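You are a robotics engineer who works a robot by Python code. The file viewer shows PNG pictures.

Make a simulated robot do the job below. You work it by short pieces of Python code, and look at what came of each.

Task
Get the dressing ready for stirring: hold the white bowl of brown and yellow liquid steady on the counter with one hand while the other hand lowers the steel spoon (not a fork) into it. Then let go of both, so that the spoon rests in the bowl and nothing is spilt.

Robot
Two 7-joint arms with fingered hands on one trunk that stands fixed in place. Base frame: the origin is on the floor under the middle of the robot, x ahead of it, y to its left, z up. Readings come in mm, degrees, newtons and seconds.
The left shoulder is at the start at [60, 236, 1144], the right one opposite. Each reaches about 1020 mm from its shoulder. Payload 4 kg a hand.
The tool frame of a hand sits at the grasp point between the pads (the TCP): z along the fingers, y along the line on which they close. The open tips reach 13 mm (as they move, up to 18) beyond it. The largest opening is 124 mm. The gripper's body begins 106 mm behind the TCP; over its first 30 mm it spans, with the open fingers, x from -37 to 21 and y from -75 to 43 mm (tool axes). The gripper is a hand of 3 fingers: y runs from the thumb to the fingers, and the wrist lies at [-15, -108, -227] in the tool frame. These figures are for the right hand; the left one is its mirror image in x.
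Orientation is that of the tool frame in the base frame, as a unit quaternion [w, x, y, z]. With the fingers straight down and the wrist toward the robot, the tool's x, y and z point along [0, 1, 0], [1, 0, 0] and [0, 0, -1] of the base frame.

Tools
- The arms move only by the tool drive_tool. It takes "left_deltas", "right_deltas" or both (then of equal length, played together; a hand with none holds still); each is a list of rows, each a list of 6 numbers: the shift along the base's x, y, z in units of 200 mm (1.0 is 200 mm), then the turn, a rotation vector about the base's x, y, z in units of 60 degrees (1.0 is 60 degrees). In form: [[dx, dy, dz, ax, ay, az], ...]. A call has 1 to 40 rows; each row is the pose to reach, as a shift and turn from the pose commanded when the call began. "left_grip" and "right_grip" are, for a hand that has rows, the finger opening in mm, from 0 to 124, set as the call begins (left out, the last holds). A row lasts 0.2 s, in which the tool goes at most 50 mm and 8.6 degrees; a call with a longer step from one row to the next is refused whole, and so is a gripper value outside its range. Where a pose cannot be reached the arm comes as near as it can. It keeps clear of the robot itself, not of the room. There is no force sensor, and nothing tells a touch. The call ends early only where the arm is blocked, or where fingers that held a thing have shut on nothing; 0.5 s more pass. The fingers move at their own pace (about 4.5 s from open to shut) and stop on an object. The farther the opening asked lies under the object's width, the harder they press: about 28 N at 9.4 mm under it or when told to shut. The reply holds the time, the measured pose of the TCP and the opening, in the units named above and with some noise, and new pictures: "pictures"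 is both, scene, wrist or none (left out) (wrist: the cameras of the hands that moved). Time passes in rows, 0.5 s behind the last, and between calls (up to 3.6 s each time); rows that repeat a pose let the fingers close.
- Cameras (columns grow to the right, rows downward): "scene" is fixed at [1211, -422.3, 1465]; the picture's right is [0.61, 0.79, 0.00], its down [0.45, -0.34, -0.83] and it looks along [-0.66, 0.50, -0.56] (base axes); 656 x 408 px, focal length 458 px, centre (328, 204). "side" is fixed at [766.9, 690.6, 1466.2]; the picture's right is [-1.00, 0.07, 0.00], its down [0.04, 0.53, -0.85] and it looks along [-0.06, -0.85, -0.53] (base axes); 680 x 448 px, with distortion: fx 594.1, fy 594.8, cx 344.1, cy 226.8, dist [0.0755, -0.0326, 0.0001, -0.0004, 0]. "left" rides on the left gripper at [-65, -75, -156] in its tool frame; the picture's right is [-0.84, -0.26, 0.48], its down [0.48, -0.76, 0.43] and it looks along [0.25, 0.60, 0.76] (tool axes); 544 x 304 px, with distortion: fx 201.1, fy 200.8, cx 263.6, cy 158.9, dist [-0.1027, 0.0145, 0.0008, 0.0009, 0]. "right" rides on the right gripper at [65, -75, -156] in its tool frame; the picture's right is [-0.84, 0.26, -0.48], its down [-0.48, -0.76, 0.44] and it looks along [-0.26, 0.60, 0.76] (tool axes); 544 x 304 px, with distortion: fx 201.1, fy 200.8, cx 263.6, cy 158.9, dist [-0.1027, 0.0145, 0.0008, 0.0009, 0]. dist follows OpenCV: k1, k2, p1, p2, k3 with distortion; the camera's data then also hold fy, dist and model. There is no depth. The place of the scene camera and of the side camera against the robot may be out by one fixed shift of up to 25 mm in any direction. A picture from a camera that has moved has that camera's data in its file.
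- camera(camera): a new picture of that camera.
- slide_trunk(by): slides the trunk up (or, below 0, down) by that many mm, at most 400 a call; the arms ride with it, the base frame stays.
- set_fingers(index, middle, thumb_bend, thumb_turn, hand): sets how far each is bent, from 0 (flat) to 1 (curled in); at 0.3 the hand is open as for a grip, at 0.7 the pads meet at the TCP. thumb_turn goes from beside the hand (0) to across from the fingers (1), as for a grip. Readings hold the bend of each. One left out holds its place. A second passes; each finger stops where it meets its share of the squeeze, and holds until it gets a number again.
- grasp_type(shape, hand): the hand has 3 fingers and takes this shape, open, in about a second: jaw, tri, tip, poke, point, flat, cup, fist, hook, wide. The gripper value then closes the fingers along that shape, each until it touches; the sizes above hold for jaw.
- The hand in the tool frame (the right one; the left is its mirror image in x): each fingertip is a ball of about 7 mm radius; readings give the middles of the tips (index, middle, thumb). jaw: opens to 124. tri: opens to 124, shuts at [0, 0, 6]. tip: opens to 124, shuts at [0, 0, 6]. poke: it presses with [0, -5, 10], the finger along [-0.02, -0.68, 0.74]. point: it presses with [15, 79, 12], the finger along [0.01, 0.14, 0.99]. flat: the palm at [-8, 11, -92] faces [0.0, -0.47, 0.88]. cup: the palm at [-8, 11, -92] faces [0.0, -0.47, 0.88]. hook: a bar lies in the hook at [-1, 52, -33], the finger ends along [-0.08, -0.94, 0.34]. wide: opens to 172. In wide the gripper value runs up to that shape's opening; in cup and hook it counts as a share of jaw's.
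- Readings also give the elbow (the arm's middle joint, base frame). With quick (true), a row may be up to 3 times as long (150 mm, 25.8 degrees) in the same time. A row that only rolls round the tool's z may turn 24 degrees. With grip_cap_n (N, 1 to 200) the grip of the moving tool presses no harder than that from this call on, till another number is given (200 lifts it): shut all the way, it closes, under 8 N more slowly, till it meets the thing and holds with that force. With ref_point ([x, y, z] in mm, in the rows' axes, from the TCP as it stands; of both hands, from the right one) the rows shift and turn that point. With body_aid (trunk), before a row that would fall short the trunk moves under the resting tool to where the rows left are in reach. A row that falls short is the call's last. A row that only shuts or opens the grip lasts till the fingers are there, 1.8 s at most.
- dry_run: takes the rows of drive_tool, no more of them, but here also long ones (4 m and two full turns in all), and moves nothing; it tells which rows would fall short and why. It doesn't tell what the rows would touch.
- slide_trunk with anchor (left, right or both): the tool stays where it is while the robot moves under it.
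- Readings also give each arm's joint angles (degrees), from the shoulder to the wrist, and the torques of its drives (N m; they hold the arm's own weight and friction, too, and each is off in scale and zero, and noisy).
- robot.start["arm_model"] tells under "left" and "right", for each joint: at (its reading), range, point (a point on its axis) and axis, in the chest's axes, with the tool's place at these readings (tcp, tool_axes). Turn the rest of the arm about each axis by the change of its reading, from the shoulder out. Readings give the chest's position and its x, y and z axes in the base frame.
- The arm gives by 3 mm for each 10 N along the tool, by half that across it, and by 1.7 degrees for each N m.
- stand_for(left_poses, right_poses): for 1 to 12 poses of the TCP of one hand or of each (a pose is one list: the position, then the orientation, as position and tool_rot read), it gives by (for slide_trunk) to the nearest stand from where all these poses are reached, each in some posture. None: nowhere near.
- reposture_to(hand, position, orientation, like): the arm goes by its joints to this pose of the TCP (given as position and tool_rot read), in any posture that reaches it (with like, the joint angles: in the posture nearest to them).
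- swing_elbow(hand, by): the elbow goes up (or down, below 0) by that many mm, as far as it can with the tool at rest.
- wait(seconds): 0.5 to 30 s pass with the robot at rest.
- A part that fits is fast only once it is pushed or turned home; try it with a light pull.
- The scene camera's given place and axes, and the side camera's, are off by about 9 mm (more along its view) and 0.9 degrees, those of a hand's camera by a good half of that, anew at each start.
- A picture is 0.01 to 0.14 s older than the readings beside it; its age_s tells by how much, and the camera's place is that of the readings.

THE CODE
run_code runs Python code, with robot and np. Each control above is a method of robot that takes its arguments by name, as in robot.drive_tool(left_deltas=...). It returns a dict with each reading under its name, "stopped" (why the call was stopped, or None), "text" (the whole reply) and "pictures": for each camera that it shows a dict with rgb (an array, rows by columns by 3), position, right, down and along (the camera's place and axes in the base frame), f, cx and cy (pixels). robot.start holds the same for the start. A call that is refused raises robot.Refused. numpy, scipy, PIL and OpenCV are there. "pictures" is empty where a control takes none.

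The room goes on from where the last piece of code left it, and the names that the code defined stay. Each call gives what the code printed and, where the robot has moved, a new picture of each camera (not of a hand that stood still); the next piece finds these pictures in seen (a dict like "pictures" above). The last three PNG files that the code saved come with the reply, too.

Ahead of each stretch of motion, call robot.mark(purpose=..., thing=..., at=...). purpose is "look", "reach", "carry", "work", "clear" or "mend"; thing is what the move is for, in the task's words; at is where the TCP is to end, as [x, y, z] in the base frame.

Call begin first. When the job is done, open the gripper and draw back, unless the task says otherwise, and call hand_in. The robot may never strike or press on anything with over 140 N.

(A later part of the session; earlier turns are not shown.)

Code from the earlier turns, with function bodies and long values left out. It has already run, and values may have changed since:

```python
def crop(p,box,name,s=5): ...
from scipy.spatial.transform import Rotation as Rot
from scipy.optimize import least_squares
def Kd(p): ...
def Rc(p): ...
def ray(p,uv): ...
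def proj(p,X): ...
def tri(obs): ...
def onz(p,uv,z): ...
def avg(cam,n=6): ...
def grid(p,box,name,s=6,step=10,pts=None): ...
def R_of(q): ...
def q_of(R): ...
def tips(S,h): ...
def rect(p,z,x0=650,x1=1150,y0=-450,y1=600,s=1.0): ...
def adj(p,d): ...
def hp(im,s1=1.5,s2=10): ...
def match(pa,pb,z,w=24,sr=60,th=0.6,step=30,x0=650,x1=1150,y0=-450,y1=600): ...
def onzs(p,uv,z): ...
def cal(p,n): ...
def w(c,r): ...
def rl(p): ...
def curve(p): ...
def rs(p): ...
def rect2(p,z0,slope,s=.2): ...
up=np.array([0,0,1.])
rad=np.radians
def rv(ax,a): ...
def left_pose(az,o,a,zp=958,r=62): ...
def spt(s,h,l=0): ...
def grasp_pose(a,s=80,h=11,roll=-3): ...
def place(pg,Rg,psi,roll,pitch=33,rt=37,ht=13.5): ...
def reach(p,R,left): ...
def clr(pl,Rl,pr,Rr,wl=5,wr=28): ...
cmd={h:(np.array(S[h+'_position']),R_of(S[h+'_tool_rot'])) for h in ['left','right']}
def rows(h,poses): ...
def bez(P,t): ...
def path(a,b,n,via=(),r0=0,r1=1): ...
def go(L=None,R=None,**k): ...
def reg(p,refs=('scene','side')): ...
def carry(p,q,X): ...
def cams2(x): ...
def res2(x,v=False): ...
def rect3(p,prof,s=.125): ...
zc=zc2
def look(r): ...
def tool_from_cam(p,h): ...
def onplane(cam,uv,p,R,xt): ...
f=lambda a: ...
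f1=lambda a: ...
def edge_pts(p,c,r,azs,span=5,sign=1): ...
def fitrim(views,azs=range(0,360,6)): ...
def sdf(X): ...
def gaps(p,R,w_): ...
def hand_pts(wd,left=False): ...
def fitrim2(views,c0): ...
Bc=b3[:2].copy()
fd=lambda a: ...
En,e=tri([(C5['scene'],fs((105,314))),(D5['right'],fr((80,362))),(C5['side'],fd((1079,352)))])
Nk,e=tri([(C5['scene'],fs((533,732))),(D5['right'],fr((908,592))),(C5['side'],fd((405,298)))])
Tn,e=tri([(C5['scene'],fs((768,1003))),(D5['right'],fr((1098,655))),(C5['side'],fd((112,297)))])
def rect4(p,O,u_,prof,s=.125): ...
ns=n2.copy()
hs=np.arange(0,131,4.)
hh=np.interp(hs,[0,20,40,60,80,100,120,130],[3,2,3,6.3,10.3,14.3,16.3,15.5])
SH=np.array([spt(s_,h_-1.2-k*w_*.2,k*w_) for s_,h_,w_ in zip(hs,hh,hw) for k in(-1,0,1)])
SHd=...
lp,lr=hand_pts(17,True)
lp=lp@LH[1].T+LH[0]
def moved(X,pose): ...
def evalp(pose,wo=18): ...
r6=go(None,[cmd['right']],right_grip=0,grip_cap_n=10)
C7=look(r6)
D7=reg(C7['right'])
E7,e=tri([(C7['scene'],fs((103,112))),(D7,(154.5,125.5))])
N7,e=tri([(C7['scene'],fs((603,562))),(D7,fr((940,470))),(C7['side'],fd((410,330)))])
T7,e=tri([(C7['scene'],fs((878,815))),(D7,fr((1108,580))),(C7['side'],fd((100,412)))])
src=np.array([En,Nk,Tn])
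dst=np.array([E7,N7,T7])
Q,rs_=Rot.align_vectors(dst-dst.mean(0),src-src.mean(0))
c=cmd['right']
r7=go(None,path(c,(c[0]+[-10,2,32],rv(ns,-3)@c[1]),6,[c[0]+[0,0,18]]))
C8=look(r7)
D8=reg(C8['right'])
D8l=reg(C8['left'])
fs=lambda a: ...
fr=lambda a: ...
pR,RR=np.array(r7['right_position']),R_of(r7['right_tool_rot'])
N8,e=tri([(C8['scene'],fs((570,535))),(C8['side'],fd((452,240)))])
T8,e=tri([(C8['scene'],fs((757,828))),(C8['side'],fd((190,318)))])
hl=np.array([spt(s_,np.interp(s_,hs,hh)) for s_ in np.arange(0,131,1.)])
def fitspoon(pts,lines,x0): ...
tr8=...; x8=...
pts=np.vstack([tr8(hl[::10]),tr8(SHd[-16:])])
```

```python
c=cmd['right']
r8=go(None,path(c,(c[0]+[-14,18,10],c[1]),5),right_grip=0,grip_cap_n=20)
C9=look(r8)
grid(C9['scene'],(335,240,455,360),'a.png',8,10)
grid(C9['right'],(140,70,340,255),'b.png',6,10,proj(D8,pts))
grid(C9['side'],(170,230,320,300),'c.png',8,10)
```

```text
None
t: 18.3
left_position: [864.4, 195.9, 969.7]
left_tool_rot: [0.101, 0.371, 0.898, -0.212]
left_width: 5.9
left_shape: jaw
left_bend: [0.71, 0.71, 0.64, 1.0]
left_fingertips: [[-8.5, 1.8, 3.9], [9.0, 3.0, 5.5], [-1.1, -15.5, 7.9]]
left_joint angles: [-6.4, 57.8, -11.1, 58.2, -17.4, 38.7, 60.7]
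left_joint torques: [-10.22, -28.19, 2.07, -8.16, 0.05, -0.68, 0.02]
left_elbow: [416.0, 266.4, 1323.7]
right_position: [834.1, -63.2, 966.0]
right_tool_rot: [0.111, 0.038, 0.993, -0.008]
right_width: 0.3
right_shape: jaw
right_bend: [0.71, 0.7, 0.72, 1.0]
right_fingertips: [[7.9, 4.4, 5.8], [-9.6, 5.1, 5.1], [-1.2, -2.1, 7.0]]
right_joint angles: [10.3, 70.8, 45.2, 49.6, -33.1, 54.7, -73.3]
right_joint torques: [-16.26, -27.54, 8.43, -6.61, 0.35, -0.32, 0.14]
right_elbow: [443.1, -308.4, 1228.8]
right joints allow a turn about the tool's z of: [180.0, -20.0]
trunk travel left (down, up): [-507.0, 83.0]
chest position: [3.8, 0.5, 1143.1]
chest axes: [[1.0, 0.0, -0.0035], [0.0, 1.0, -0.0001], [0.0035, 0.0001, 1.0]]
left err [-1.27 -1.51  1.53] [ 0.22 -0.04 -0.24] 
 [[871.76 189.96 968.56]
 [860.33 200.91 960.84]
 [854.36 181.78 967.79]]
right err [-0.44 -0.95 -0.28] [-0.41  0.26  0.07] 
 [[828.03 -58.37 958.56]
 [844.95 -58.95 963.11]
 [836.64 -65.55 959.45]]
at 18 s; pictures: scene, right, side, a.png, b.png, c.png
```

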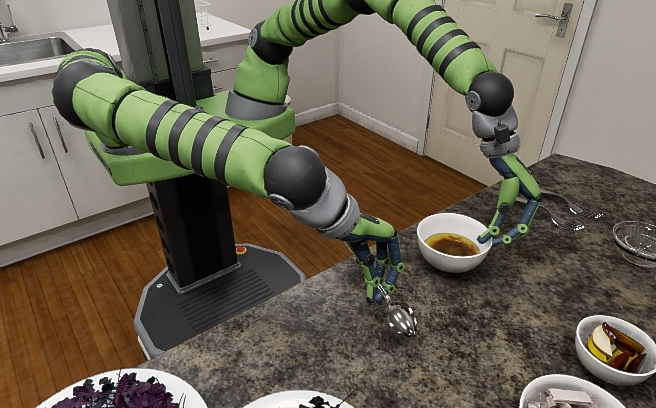

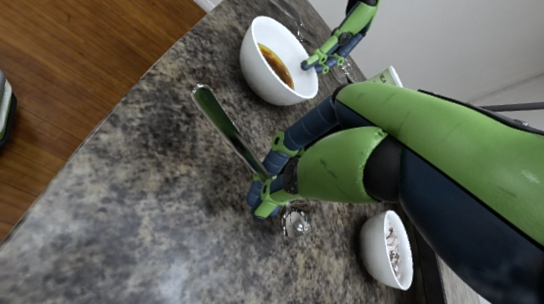

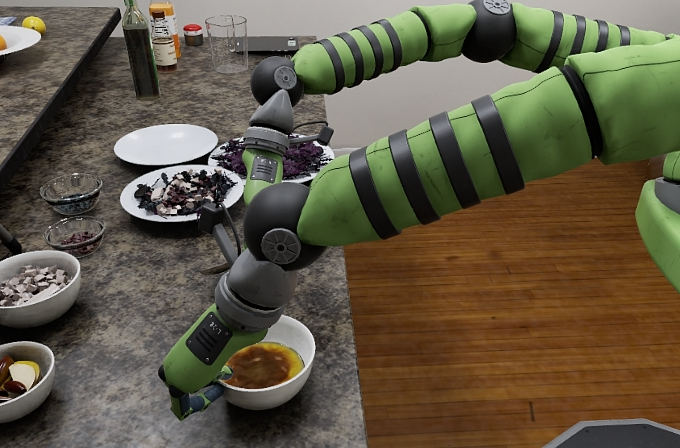

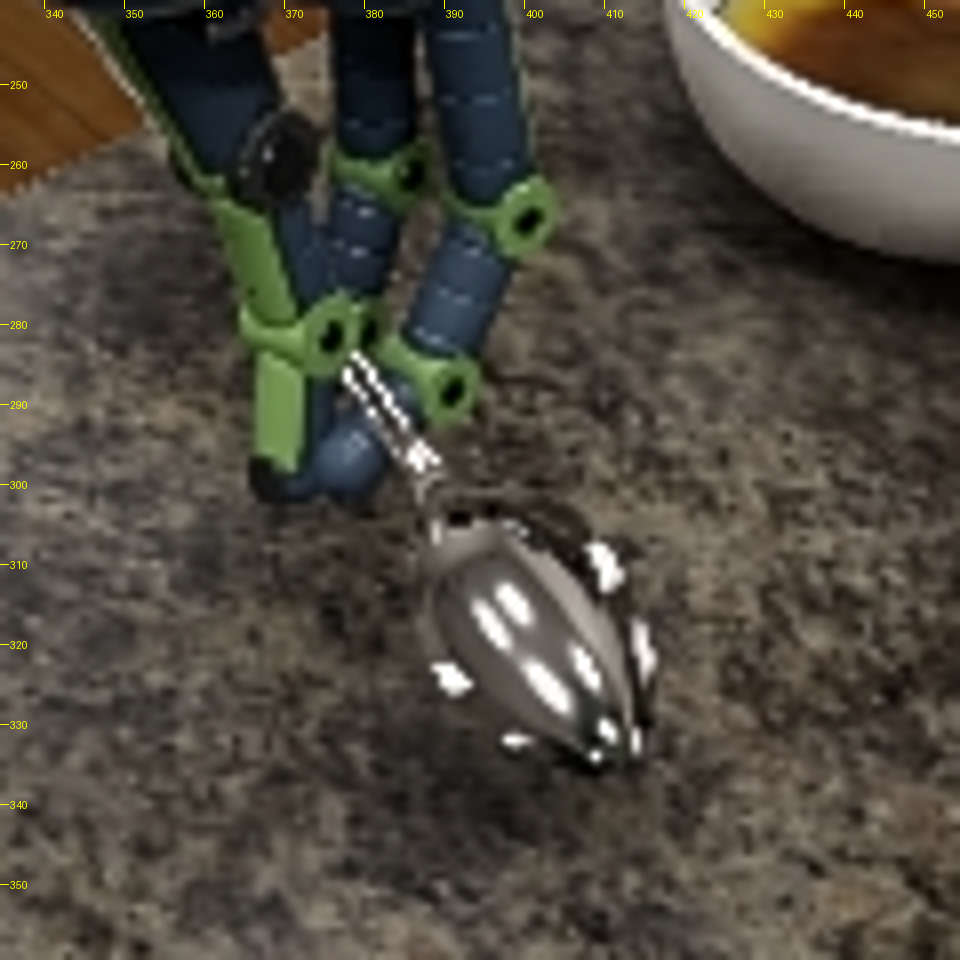

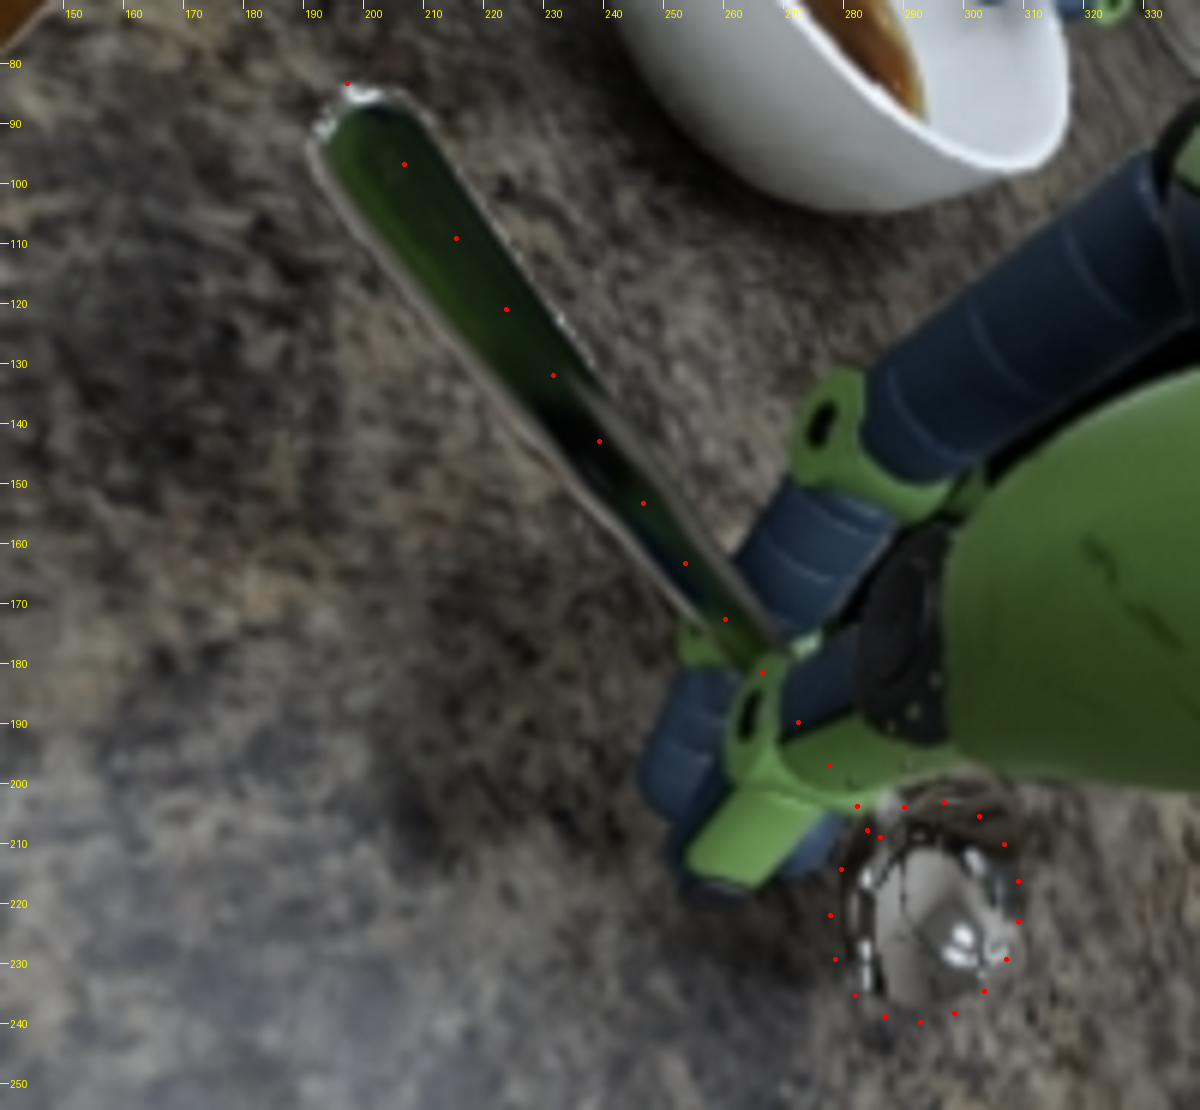

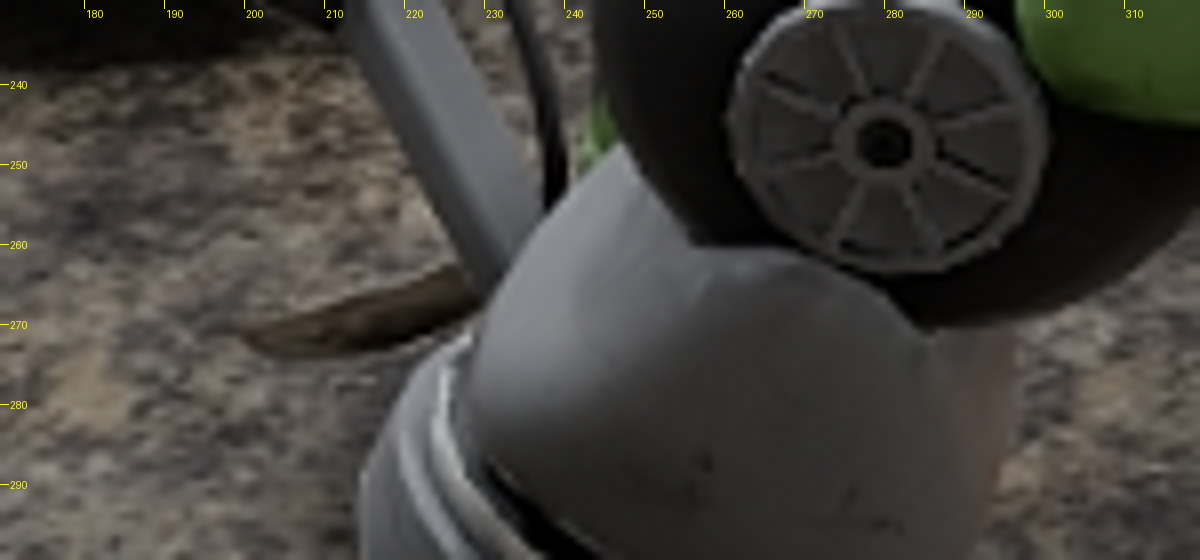

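```python
D9=reg(C9['right'])
fs=lambda a:np.array(a)/8+[334.5,239.5]; fr=lambda a:np.array(a)/6+[139.5,69.5]
pR,RR=np.array(r8['right_position']),R_of(r8['right_tool_rot'])
print(tri([(C9['scene'],fs((625,765))),(C9['side'],fd((240,336)))]))
x9,tr9=fitspoon([(Nk,C9['scene'],fs((445,497))),(Tn,C9['scene'],fs((625,765))),(Tn,C9['side'],fd((240,336))),(En,D9,fr((345,95)))],
 [(D9,fr((410,190))),(D9,fr((500,310))),(D9,fr((590,440))),(D9,fr((680,560))),(D9,fr((752,655))),(C9['scene'],fs((360,380))),(C9['scene'],fs((420,460)))],x8)
for s_ in [0,40,70,80,90,100,110,120]: print(s_,RR.T@(tr9(hl[s_])-pR))
tl=lambda X:(tr9(X)-pR)@RR
tSH,tHd,tTip,tG=tl(SH),tl(SHd),tl(Tn),tl(hl[80])
def hand2(wf,wt):
    a,ra=hand_pts(wf);b,_=hand_pts(wt);a[36:54]=b[36:54];return a,ra
ax0=RR@(tTip-tG);psi0=np.degrees(np.arctan2(ax0[1],ax0[0]));el0=np.degrees(np.arctan2(-ax0[2],np.hypot(*ax0[:2])));print(psi0,el0,tTip)
def place2(psi,el,roll,rt=37,ht=14,lat=0):
    R=rv(up,psi-psi0)@rv(np.cross(up,ax0),el-el0)@rv(ax0,roll)@RR
    d=np.array([np.cos(rad(psi)),np.sin(rad(psi)),0])
    return np.r_[Bc,zc+ht]+rt*d+lat*np.cross(up,d)-R@tTip,R
def ev2(po):
    W=lambda X:X@po[1].T+po[0];o=dict(reach=reach(*po,False))
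    for k,(wf,wt) in dict(c=(-5,-10),o=(42,8)).items():
        a,ra=hand2(wf,wt);a=W(a);d=sdf(a[:54])-ra[:54]
        o[k+'_i']=d[:18].min();o[k+'_m']=d[18:36].min();o[k+'_t']=d[36:].min()
    o.update(liq=(a[:,2]-ra).min()-934.5,hands=(np.linalg.norm(a[:,None]-lp[None],axis=2)-ra[:,None]-lr[None]).min(),head=sdf(W(tHd)).min(),rim=sdf(W(tSH)).min())
    return {k:round(float(v),1) for k,v in o.items()}
for psi,roll in [(-15,0),(-25,0),(-25,-8),(-35,-8),(-35,-15)]:
    for el,rt,ht in [(28,37,14),(32,37,14),(35,37,14),(28,42,18)]:
        po=place2(psi,el,roll,rt,ht);print(psi,roll,el,rt,po[0].round(),ev2(po))
```

```text
88 0.09328600756664684 cam shift [-0.38  1.36 -0.02] [-0.06 -0.05 -0.  ]
(array([917.88, -54.62, 940.95]), [0.3, 0.3])
[835.92 -49.   973.93] [-0.06 18.09 43.8 ] [ 0.3  0.1 -0.1  0.1  0.3  0.1  0.  -0.2  0.3  0.5 -0.2 -0.1 -0.2 -0.3  0.4  0.6  0.7  0.4 -0.6]
0 [ 85.1   19.98 -56.86]
40 [ 51.92  20.67 -34.53]
70 [ 24.8   17.59 -20.98]
80 [ 15.67  16.41 -16.61]
90 [  6.53  15.22 -12.23]
100 [-2.6  14.04 -7.86]
110 [-11.32  13.53  -2.88]
120 [-20.03  13.02   2.1 ]
-5.3018897218505625 20.400198244187454 [-75.2   15.14  42.81]
-15 0 28 37 [773. 146. 960.] {'reach': 737.6, 'c_i': -1.3, 'c_m': 12.2, 'c_t': 4.7, 'o_i': -6.3, 'o_m': 3.8, 'o_t': 0.8, 'liq': 9.5, 'hands': 38.4, 'head': 2.7, 'rim': -0.3}
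-15 0 32 37 [775. 145. 965.] {'reach': 752.8, 'c_i': 3.7, 'c_m': 17.3, 'c_t': 8.0, 'o_i': -0.7, 'o_m': 8.0, 'o_t': 3.9, 'liq': 14.8, 'hands': 32.9, 'head': 2.9, 'rim': 7.4}
-15 0 35 37 [777. 145. 969.] {'reach': 764.4, 'c_i': 6.7, 'c_m': 21.1, 'c_t': 10.5, 'o_i': 3.4, 'o_m': 10.7, 'o_t': 6.2, 'liq': 18.7, 'hands': 29.8, 'head': 3.1, 'rim': 13.2}
-15 0 28 42 [777. 145. 964.] {'reach': 741.9, 'c_i': 4.8, 'c_m': 17.6, 'c_t': 10.2, 'o_i': -0.8, 'o_m': 8.3, 'o_t': 5.9, 'liq': 13.5, 'hands': 34.8, 'head': 2.9, 'rim': 5.2}
-25 0 28 37 [772. 154. 960.] {'reach': 727.4, 'c_i': -1.3, 'c_m': 12.2, 'c_t': 4.7, 'o_i': -6.3, 'o_m': 3.8, 'o_t': 0.8, 'liq': 9.5, 'hands': 31.5, 'head': 2.7, 'rim': -0.3}
-25 0 32 37 [775. 153. 965.] {'reach': 740.1, 'c_i': 3.7, 'c_m': 17.3, 'c_t': 8.0, 'o_i': -0.7, 'o_m': 8.0, 'o_t': 3.9, 'liq': 14.8, 'hands': 27.2, 'head': 2.9, 'rim': 7.4}
-25 0 35 37 [777. 152. 969.] {'reach': 749.8, 'c_i': 6.7, 'c_m': 21.1, 'c_t': 10.5, 'o_i': 3.4, 'o_m': 10.7, 'o_t': 6.2, 'liq': 18.7, 'hands': 23.7, 'head': 3.1, 'rim': 13.2}
-25 0 28 42 [777. 152. 964.] {'reach': 730.9, 'c_i': 4.8, 'c_m': 17.6, 'c_t': 10.2, 'o_i': -0.8, 'o_m': 8.3, 'o_t': 5.9, 'liq': 13.5, 'hands': 28.5, 'head': 2.9, 'rim': 5.2}
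-25 -8 28 37 [773. 153. 962.] {'reach': 754.4, 'c_i': -2.5, 'c_m': 8.0, 'c_t': 5.8, 'o_i': -8.2, 'o_m': -0.8, 'o_t': 2.5, 'liq': 10.4, 'hands': 25.3, 'head': 3.2, 'rim': 0.1}
-25 -8 32 37 [776. 151. 967.] {'reach': 767.4, 'c_i': 2.9, 'c_m': 13.3, 'c_t': 9.1, 'o_i': -3.7, 'o_m': 3.8, 'o_t': 5.5, 'liq': 16.4, 'hands': 20.2, 'head': 3.1, 'rim': 7.8}
-25 -8 35 37 [778. 150. 971.] {'reach': 777.4, 'c_i': 7.0, 'c_m': 17.3, 'c_t': 11.5, 'o_i': 1.0, 'o_m': 6.9, 'o_t': 7.8, 'liq': 20.5, 'hands': 17.5, 'head': 3.1, 'rim': 13.6}
-25 -8 28 42 [778. 151. 966.] {'reach': 757.9, 'c_i': 3.5, 'c_m': 13.3, 'c_t': 11.2, 'o_i': -3.1, 'o_m': 4.2, 'o_t': 7.2, 'liq': 14.4, 'hands': 22.0, 'head': 2.9, 'rim': 5.5}
-35 -8 28 37 [774. 160. 962.] {'reach': 750.5, 'c_i': -2.5, 'c_m': 8.0, 'c_t': 5.8, 'o_i': -8.2, 'o_m': -0.8, 'o_t': 2.5, 'liq': 10.4, 'hands': 18.7, 'head': 3.2, 'rim': 0.1}
-35 -8 32 37 [776. 159. 967.] {'reach': 760.5, 'c_i': 2.9, 'c_m': 13.3, 'c_t': 9.1, 'o_i': -3.7, 'o_m': 3.8, 'o_t': 5.5, 'liq': 16.4, 'hands': 14.9, 'head': 3.1, 'rim': 7.8}
-35 -8 35 37 [778. 157. 971.] {'reach': 768.2, 'c_i': 7.0, 'c_m': 17.3, 'c_t': 11.5, 'o_i': 1.0, 'o_m': 6.9, 'o_t': 7.8, 'liq': 20.5, 'hands': 13.5, 'head': 3.1, 'rim': 13.6}
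-35 -8 28 42 [778. 157. 966.] {'reach': 753.3, 'c_i': 3.5, 'c_m': 13.3, 'c_t': 11.2, 'o_i': -3.1, 'o_m': 4.2, 'o_t': 7.2, 'liq': 14.4, 'hands': 15.8, 'head': 2.9, 'rim': 5.5}
-35 -15 28 37 [775. 160. 964.] {'reach': 776.5, 'c_i': -3.6, 'c_m': 3.2, 'c_t': 7.0, 'o_i': -11.3, 'o_m': -5.0, 'o_t': 4.0, 'liq': 9.4, 'hands': 11.8, 'head': 3.2, 'rim': 0.5}
-35 -15 32 37 [777. 158. 969.] {'reach': 786.5, 'c_i': 2.2, 'c_m': 9.0, 'c_t': 10.2, 'o_i': -5.7, 'o_m': -0.4, 'o_t': 7.1, 'liq': 15.5, 'hands': 9.6, 'head': 3.1, 'rim': 8.2}
-35 -15 35 37 [779. 156. 973.] {'reach': 794.3, 'c_i': 6.3, 'c_m': 13.3, 'c_t': 12.7, 'o_i': -1.5, 'o_m': 3.5, 'o_t': 9.4, 'liq': 19.4, 'hands': 8.5, 'head': 3.1, 'rim': 14.0}
-35 -15 28 42 [779. 157. 968.] {'reach': 779.2, 'c_i': 2.4, 'c_m': 8.5, 'c_t': 12.1, 'o_i': -5.2, 'o_m': -0.3, 'o_t': 8.6, 'liq': 13.4, 'hands': 9.9, 'head': 2.9, 'rim': 5.9}
at 18 s; pictures: none, as the robot has not moved
```

```python
RP=place2(-20,31.5,-2,39,14.5,-4);print(RP[0],ev2(RP))
pre=(RP[0]+[0,0,20],RP[1]);c=cmd['right']
Rq=path(c,pre,22,[c[0]+[-25,20,75],[785,70,1075],RP[0]+[0,5,115],RP[0]+[0,0,85]],.2,.9)
mn=[]
for po in Rq:
    W=lambda X:X@po[1].T+po[0];a,ra=hand2(-5,-10);a=W(a);sp_=np.vstack([W(tHd),W(tSH)])
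    mn.append([*po[0],reach(*po,False),(sdf(a)-ra).min(),sdf(sp_).min(),(np.linalg.norm(sp_[:,None]-lp[None],axis=2)-lr).min(),(np.linalg.norm(a[:,None]-lp[None],axis=2)-ra[:,None]-lr[None]).min()])
mn=np.array(mn);print(mn.round())
d=robot.dry_run(right_deltas=rows('right',Rq+[RP]))['text'];print(d)
assert d.startswith('every') and mn[:,4:].min()>12
robot.mark(purpose='carry',thing='the steel spoon',at=RP[0].tolist())
r9=go(None,Rq)
C10=look(r9)
pR,RR_=np.array(r9['right_position']),R_of(r9['right_tool_rot'])
pts=np.vstack([tSH[1::9],tHd[-16:]])@RR_.T+pR
grid(C10['scene'],(370,150,550,290),'a.png',6,10,proj(C10['scene'],pts))
grid(C10['right'],(160,70,380,285),'b.png',5,10,proj(C10['right'],pts))
grid(C10['left'],(190,150,410,304),'c.png',5,10,proj(C10['left'],pts))
```

```text
[775.18 144.26 965.5 ] {'reach': 749.5, 'c_i': 4.4, 'c_m': 19.6, 'c_t': 7.8, 'o_i': 1.0, 'o_m': 10.5, 'o_t': 3.1, 'liq': 15.5, 'hands': 31.3, 'head': 2.1, 'rim': 7.7}
[[ 834.  -62.  969.  734.   93.  121.  214.  180.]
 [ 832.  -59.  975.  732.   92.  120.  211.  179.]
 [ 828.  -55.  984.  730.   92.  119.  206.  177.]
 [ 824.  -47.  996.  728.   92.  116.  199.  169.]
 [ 818.  -36. 1009.  726.   90.  107.  189.  156.]
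 [ 813.  -20. 1022.  724.   86.   95.  176.  140.]
 [ 807.   -1. 1034.  724.   80.   83.  161.  121.]
 [ 801.   20. 1044.  726.   77.   71.  144.  101.]
 [ 795.   43. 1053.  729.   76.   63.  127.   80.]
 [ 790.   66. 1059.  733.   73.   58.  112.   62.]
 [ 785.   87. 1061.  738.   71.   55.   97.   48.]
 [ 782.  105. 1061.  743.   71.   53.   82.   33.]
 [ 779.  120. 1058.  747.   68.   48.   69.   19.]
 [ 778.  130. 1052.  750.   63.   43.   59.   10.]
 [ 776.  137. 1043.  752.   56.   37.   50.    5.]
 [ 776.  141. 1033.  753.   47.   30.   41.    3.]
 [ 775.  143. 1022.  753.   37.   24.   33.    4.]
 [ 775.  144. 1011.  753.   27.   21.   28.    7.]
 [ 775.  144. 1001.  753.   19.   19.   25.   11.]
 [ 775.  144.  993.  752.   13.   17.   25.   15.]
 [ 775.  144.  987.  751.   10.   15.   24.   18.]
 [ 775.  144.  986.  751.    9.   15.   24.   19.]]
every row is in reach
right fingertips at the last pose, as now bent (base frame): [[768.0, 150.0, 960.0], [784.0, 145.0, 960.0], [775.0, 141.0, 958.0]]
Traceback (most recent call last):
  File "code32", line 11, in <module>
    assert d.startswith('every') and mn[:,4:].min()>12
           ^^^^^^^^^^^^^^^^^^^^^^^^^^^^^^^^^^^^^^^^^^^
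AssertionError
at 18 s; pictures: scene, side
```

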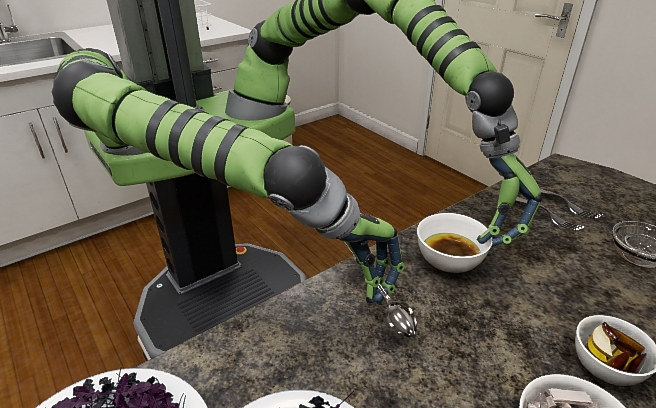

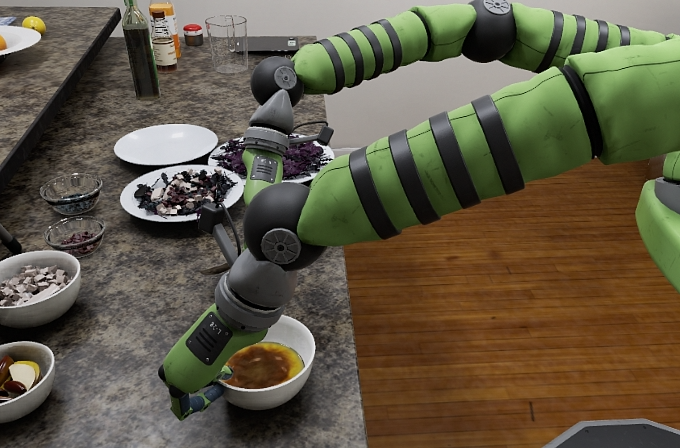

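```python
RP=place2(-15,31.5,1,39,14.5,-5);print(RP[0],ev2(RP))
pre=(RP[0]+[0,-2,20],RP[1]);c=cmd['right']
Rq=path(c,pre,21,[c[0]+[-25,20,60],[780,70,1058],RP[0]+[-6,-22,85],RP[0]+[-3,-10,55]],.25,1)
def chk(Rq,wf=-5,wt=-10):
    mn=[]
    for po in Rq:
        W=lambda X:X@po[1].T+po[0];a,ra=hand2(wf,wt);a=W(a);sp_=np.vstack([W(tHd),W(tSH)])
        mn.append([*po[0],reach(*po,False),(sdf(a)-ra).min(),sdf(sp_).min(),(np.linalg.norm(sp_[:,None]-lp[None],axis=2)-lr).min(),(np.linalg.norm(a[:,None]-lp[None],axis=2)-ra[:,None]-lr[None]).min()])
    return np.array(mn)
print(chk(Rq).round())
print(robot.dry_run(right_deltas=rows('right',Rq+[RP]))['text'])
```

```text
[775.29 140.06 964.78] {'reach': 746.6, 'c_i': 4.0, 'c_m': 19.4, 'c_t': 7.0, 'o_i': 2.4, 'o_m': 12.8, 'o_t': 2.0, 'liq': 14.2, 'hands': 37.9, 'head': 2.0, 'rim': 7.5}
[[ 834.  -62.  968.  734.   92.  121.  214.  180.]
 [ 831.  -59.  974.  732.   92.  120.  211.  179.]
 [ 828.  -54.  982.  729.   90.  117.  205.  176.]
 [ 822.  -46.  992.  726.   88.  113.  197.  169.]
 [ 816.  -33. 1003.  723.   85.  103.  185.  156.]
 [ 810.  -17. 1014.  720.   79.   88.  170.  140.]
 [ 803.    2. 1024.  719.   70.   73.  154.  123.]
 [ 796.   24. 1031.  719.   65.   59.  136.  105.]
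 [ 789.   45. 1037.  720.   62.   47.  118.   88.]
 [ 784.   65. 1039.  722.   56.   39.  101.   75.]
 [ 780.   84. 1039.  725.   50.   34.   86.   61.]
 [ 777.   99. 1036.  729.   45.   29.   72.   47.]
 [ 775.  111. 1031.  732.   40.   24.   60.   38.]
 [ 774.  120. 1024.  735.   34.   20.   50.   31.]
 [ 773.  126. 1016.  738.   28.   19.   41.   27.]
 [ 774.  131. 1008.  741.   22.   19.   34.   25.]
 [ 774.  134. 1001.  743.   16.   18.   30.   24.]
 [ 774.  136.  994.  745.   13.   17.   27.   25.]
 [ 775.  137.  989.  746.   10.   15.   26.   26.]
 [ 775.  138.  986.  747.    9.   14.   26.   27.]
 [ 775.  138.  985.  747.    8.   14.   26.   28.]]
every row is in reach
right fingertips at the last pose, as now bent (base frame): [[768.0, 146.0, 959.0], [785.0, 142.0, 960.0], [775.0, 137.0, 957.0]]
at 18 s; pictures: scene, side
```

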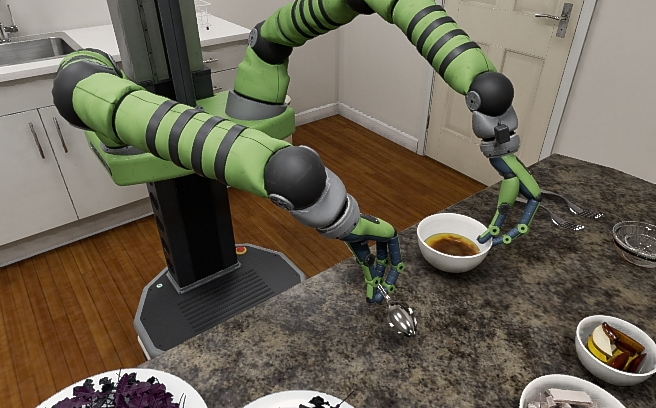

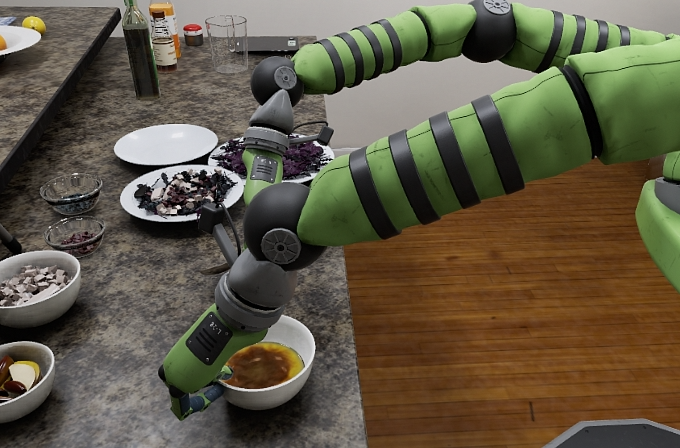

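```python
robot.mark(purpose='carry',thing='the steel spoon',at=RP[0].tolist())
r9=go(None,Rq)
C10=look(r9)
pR,RR_=np.array(r9['right_position']),R_of(r9['right_tool_rot'])
pts=np.vstack([tSH[1::9],tHd[-16:]])@RR_.T+pR
grid(C10['scene'],(370,150,550,290),'a.png',6,10,proj(C10['scene'],pts))
grid(C10['right'],(160,70,380,285),'b.png',5,10,proj(C10['right'],pts))
grid(C10['left'],(190,150,410,304),'c.png',5,10,proj(C10['left'],pts))
```

```text
None
t: 23.0
left_position: [864.4, 196.2, 969.5]
left_tool_rot: [0.101, 0.371, 0.898, -0.213]
left_width: 5.9
left_shape: jaw
left_bend: [0.71, 0.71, 0.64, 1.0]
left_fingertips: [[-8.5, 1.8, 3.9], [9.0, 3.0, 5.5], [0.6, -16.8, 7.8]]
left_joint angles: [-6.4, 57.8, -11.1, 58.2, -17.4, 38.8, 60.7]
left_joint torques: [-9.77, -28.72, 1.84, -8.82, 0.0, -0.74, 0.03]
left_elbow: [416.0, 266.4, 1323.7]
right_position: [775.6, 137.8, 984.3]
right_tool_rot: [0.015, 0.127, 0.992, 0.002]
right_width: 0.3
right_shape: jaw
right_bend: [0.7, 0.7, 0.72, 1.0]
right_fingertips: [[7.9, 4.4, 5.8], [-9.6, 5.1, 5.1], [-0.3, -1.5, 6.3]]
right_joint angles: [-8.4, 75.5, 39.3, 43.4, -31.8, 52.9, -46.2]
right_joint torques: [-15.88, -26.36, 7.14, -8.7, 0.21, -0.6, 0.07]
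right_elbow: [445.2, -181.5, 1236.7]
right joints allow a turn about the tool's z of: [100.0, -10.0]
trunk travel left (down, up): [-507.0, 83.0]
chest position: [3.5, 0.9, 1142.6]
chest axes: [[1.0, 0.0, -0.0035], [0.0, 1.0, -0.0006], [0.0035, 0.0006, 1.0]]
left err [-1.27 -1.21  1.33] [ 0.12 -0.   -0.26] 
 [[871.75 190.26 968.37]
 [860.32 201.2  960.63]
 [852.24 182.36 967.53]]
right err [ 0.31 -0.26 -0.48] [-0.15  0.05  0.  ] 
 [[769.24 144.05 978.31]
 [786.32 140.32 979.52]
 [775.7  136.27 978.  ]]
at 23 s; pictures: scene, right, side, a.png, b.png, c.png
```

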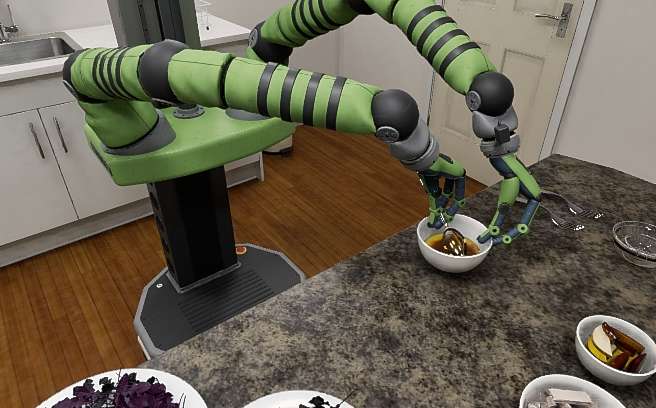

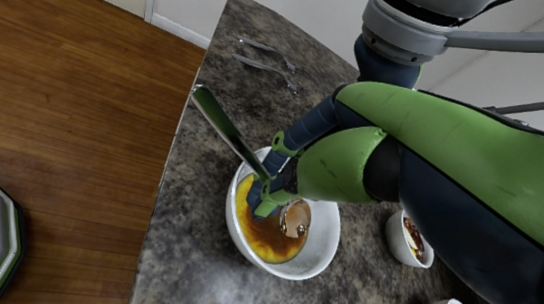

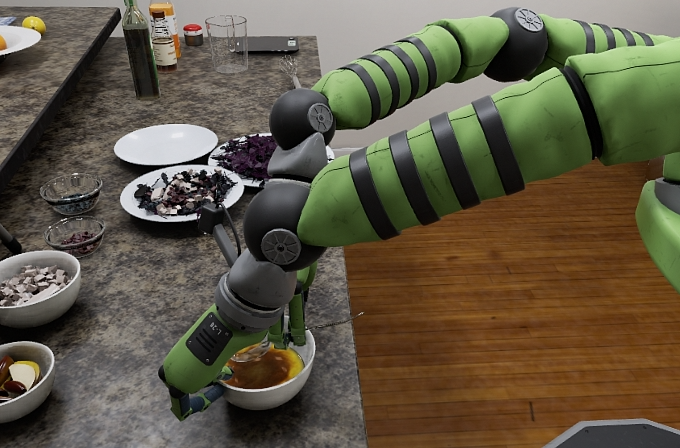

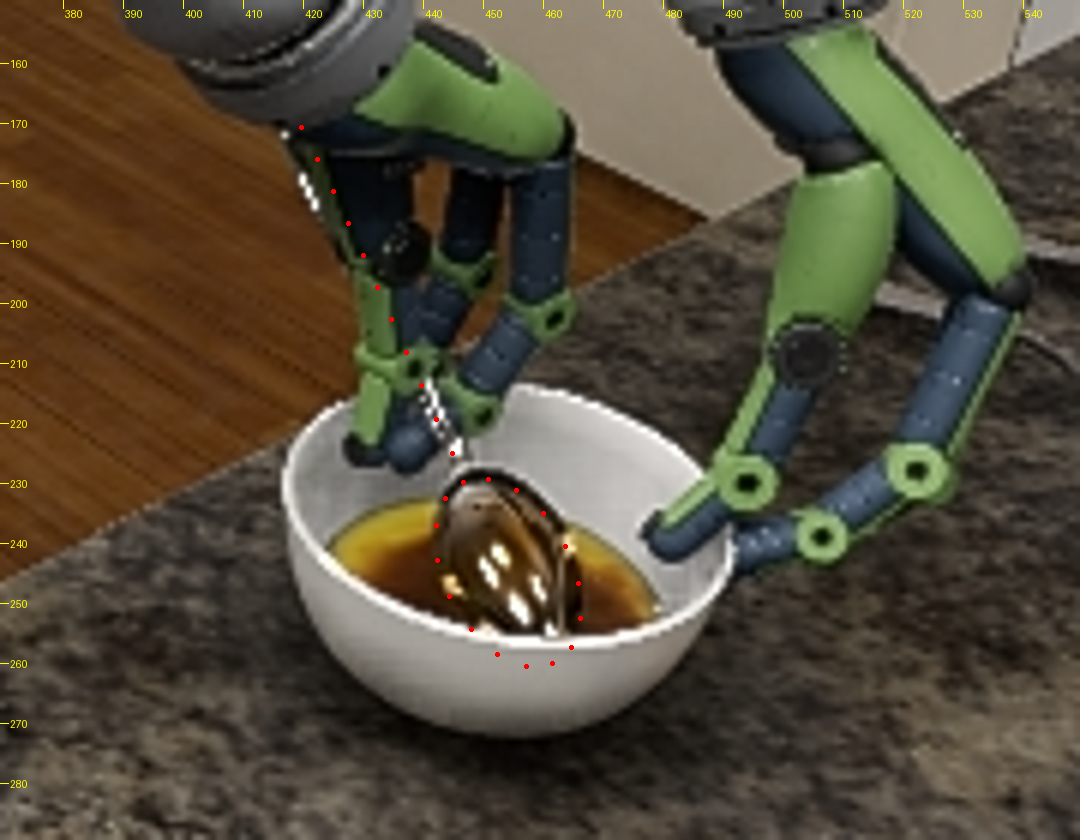

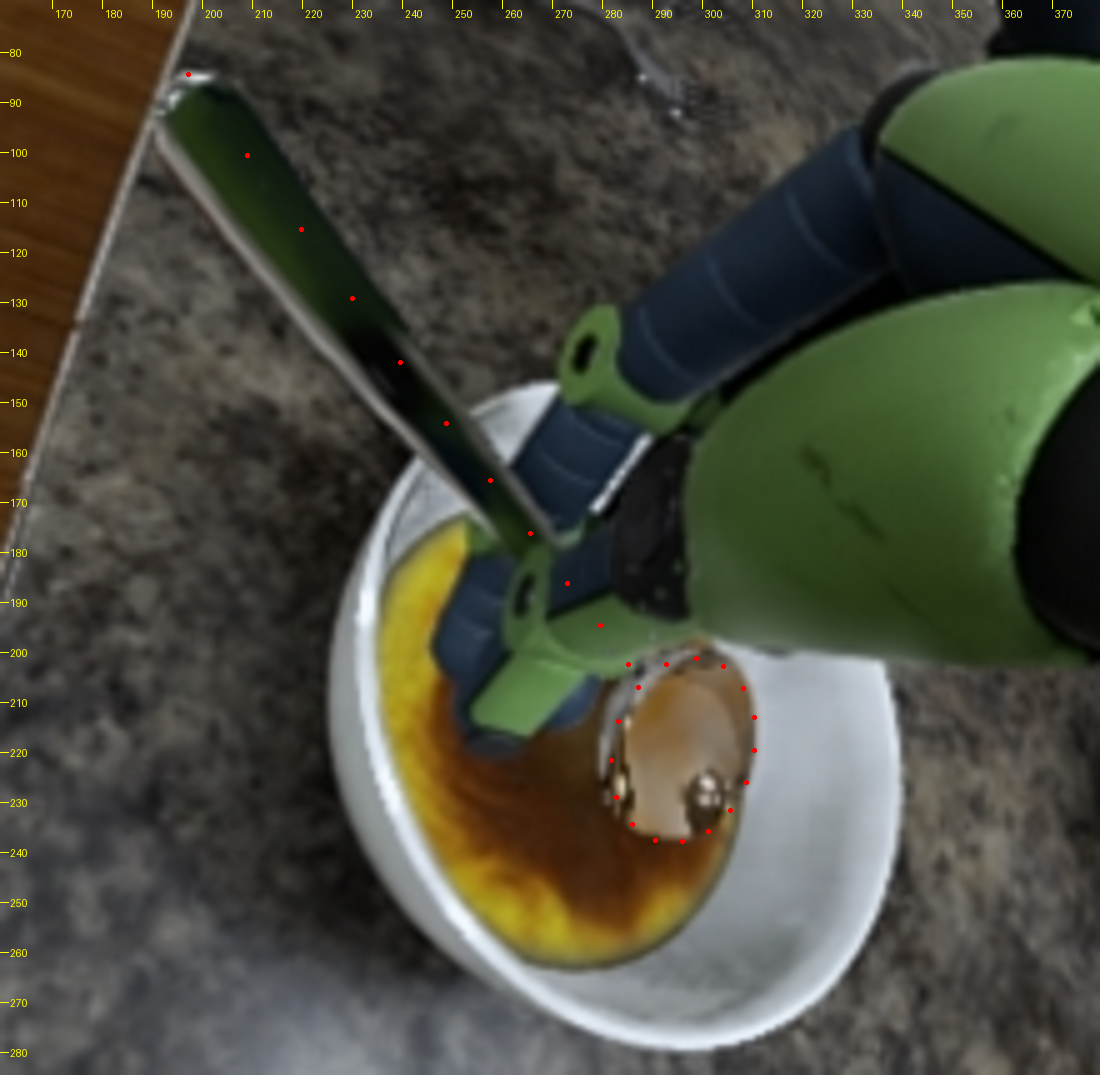

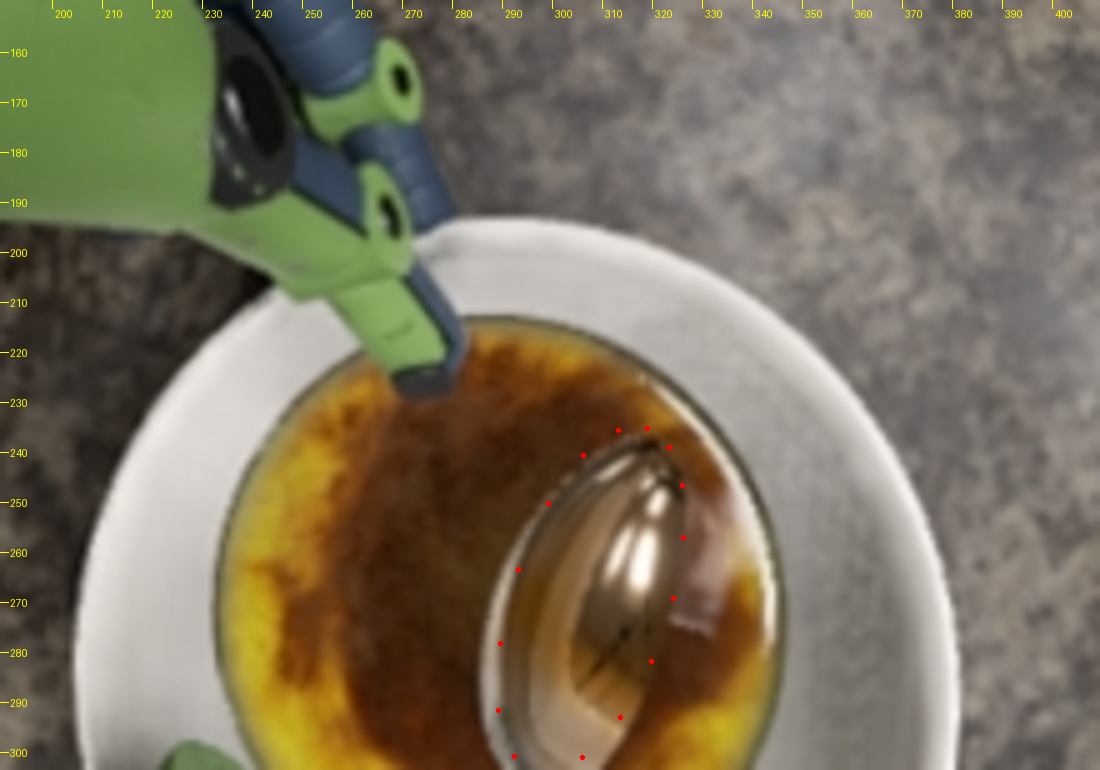

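```python
r10=go(None,path(cmd['right'],(RP[0]+[0.5,0,-.7],RP[1]),7))
C11=look(r10)
pR,RR_=np.array(r10['right_position']),R_of(r10['right_tool_rot'])
print(ev2((pR,RR_)))
pts=np.vstack([tSH[1::9],tHd[-16:]])@RR_.T+pR
grid(C11['scene'],(370,150,550,290),'a.png',6,10,proj(C11['scene'],pts))
grid(C11['right'],(160,70,380,285),'b.png',5,10,proj(C11['right'],pts))
grid(C11['left'],(190,150,410,304),'c.png',5,10,proj(C11['left'],pts))
```

```text
None
t: 25.7
left_position: [864.4, 196.2, 969.4]
left_tool_rot: [0.101, 0.371, 0.898, -0.213]
left_width: 5.9
left_shape: jaw
left_bend: [0.71, 0.71, 0.64, 1.0]
left_fingertips: [[-8.5, 1.8, 3.9], [9.0, 3.0, 5.5], [0.6, -16.8, 7.8]]
left_joint angles: [-6.4, 57.8, -11.1, 58.1, -17.4, 38.8, 60.7]
left_joint torques: [-9.77, -28.71, 2.03, -8.66, -0.02, -0.72, 0.02]
left_elbow: [416.0, 266.4, 1323.7]
right_position: [775.0, 140.5, 963.6]
right_tool_rot: [0.015, 0.127, 0.992, 0.002]
right_width: 0.3
right_shape: jaw
right_bend: [0.71, 0.71, 0.7, 1.0]
right_fingertips: [[9.3, 3.8, 3.8], [-9.1, 4.1, 4.6], [0.0, -2.5, 5.5]]
right_joint angles: [-8.0, 76.9, 38.9, 43.7, -31.9, 51.3, -46.7]
right_joint torques: [-14.91, -27.63, 7.15, -7.77, 0.26, -0.65, 0.09]
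right_elbow: [450.4, -182.8, 1228.3]
right joints allow a turn about the tool's z of: [100.0, -10.0]
trunk travel left (down, up): [-507.0, 83.0]
chest position: [3.5, 0.9, 1142.6]
chest axes: [[1.0, 0.0, -0.0035], [0.0, 1.0, -0.0006], [0.0035, 0.0006, 1.0]]
left err [-1.27 -1.21  1.23] [ 0.12 -0.   -0.26] 
 [[871.75 190.26 968.27]
 [860.32 201.2  960.53]
 [852.24 182.36 967.43]]
right err [-0.79  0.44 -0.48] [-0.15  0.05  0.  ] 
 [[767.08 146.52 959.56]
 [784.97 142.18 959.3 ]
 [774.54 138.08 958.08]]
{'reach': 746.8, 'c_i': 3.4, 'c_m': 18.9, 'c_t': 6.5, 'o_i': 1.3, 'o_m': 11.8, 'o_t': 1.6, 'liq': 13.1, 'hands': 38.2, 'head': 1.1, 'rim': 6.3}
at 26 s; pictures: scene, right, side, a.png, b.png, c.png
```

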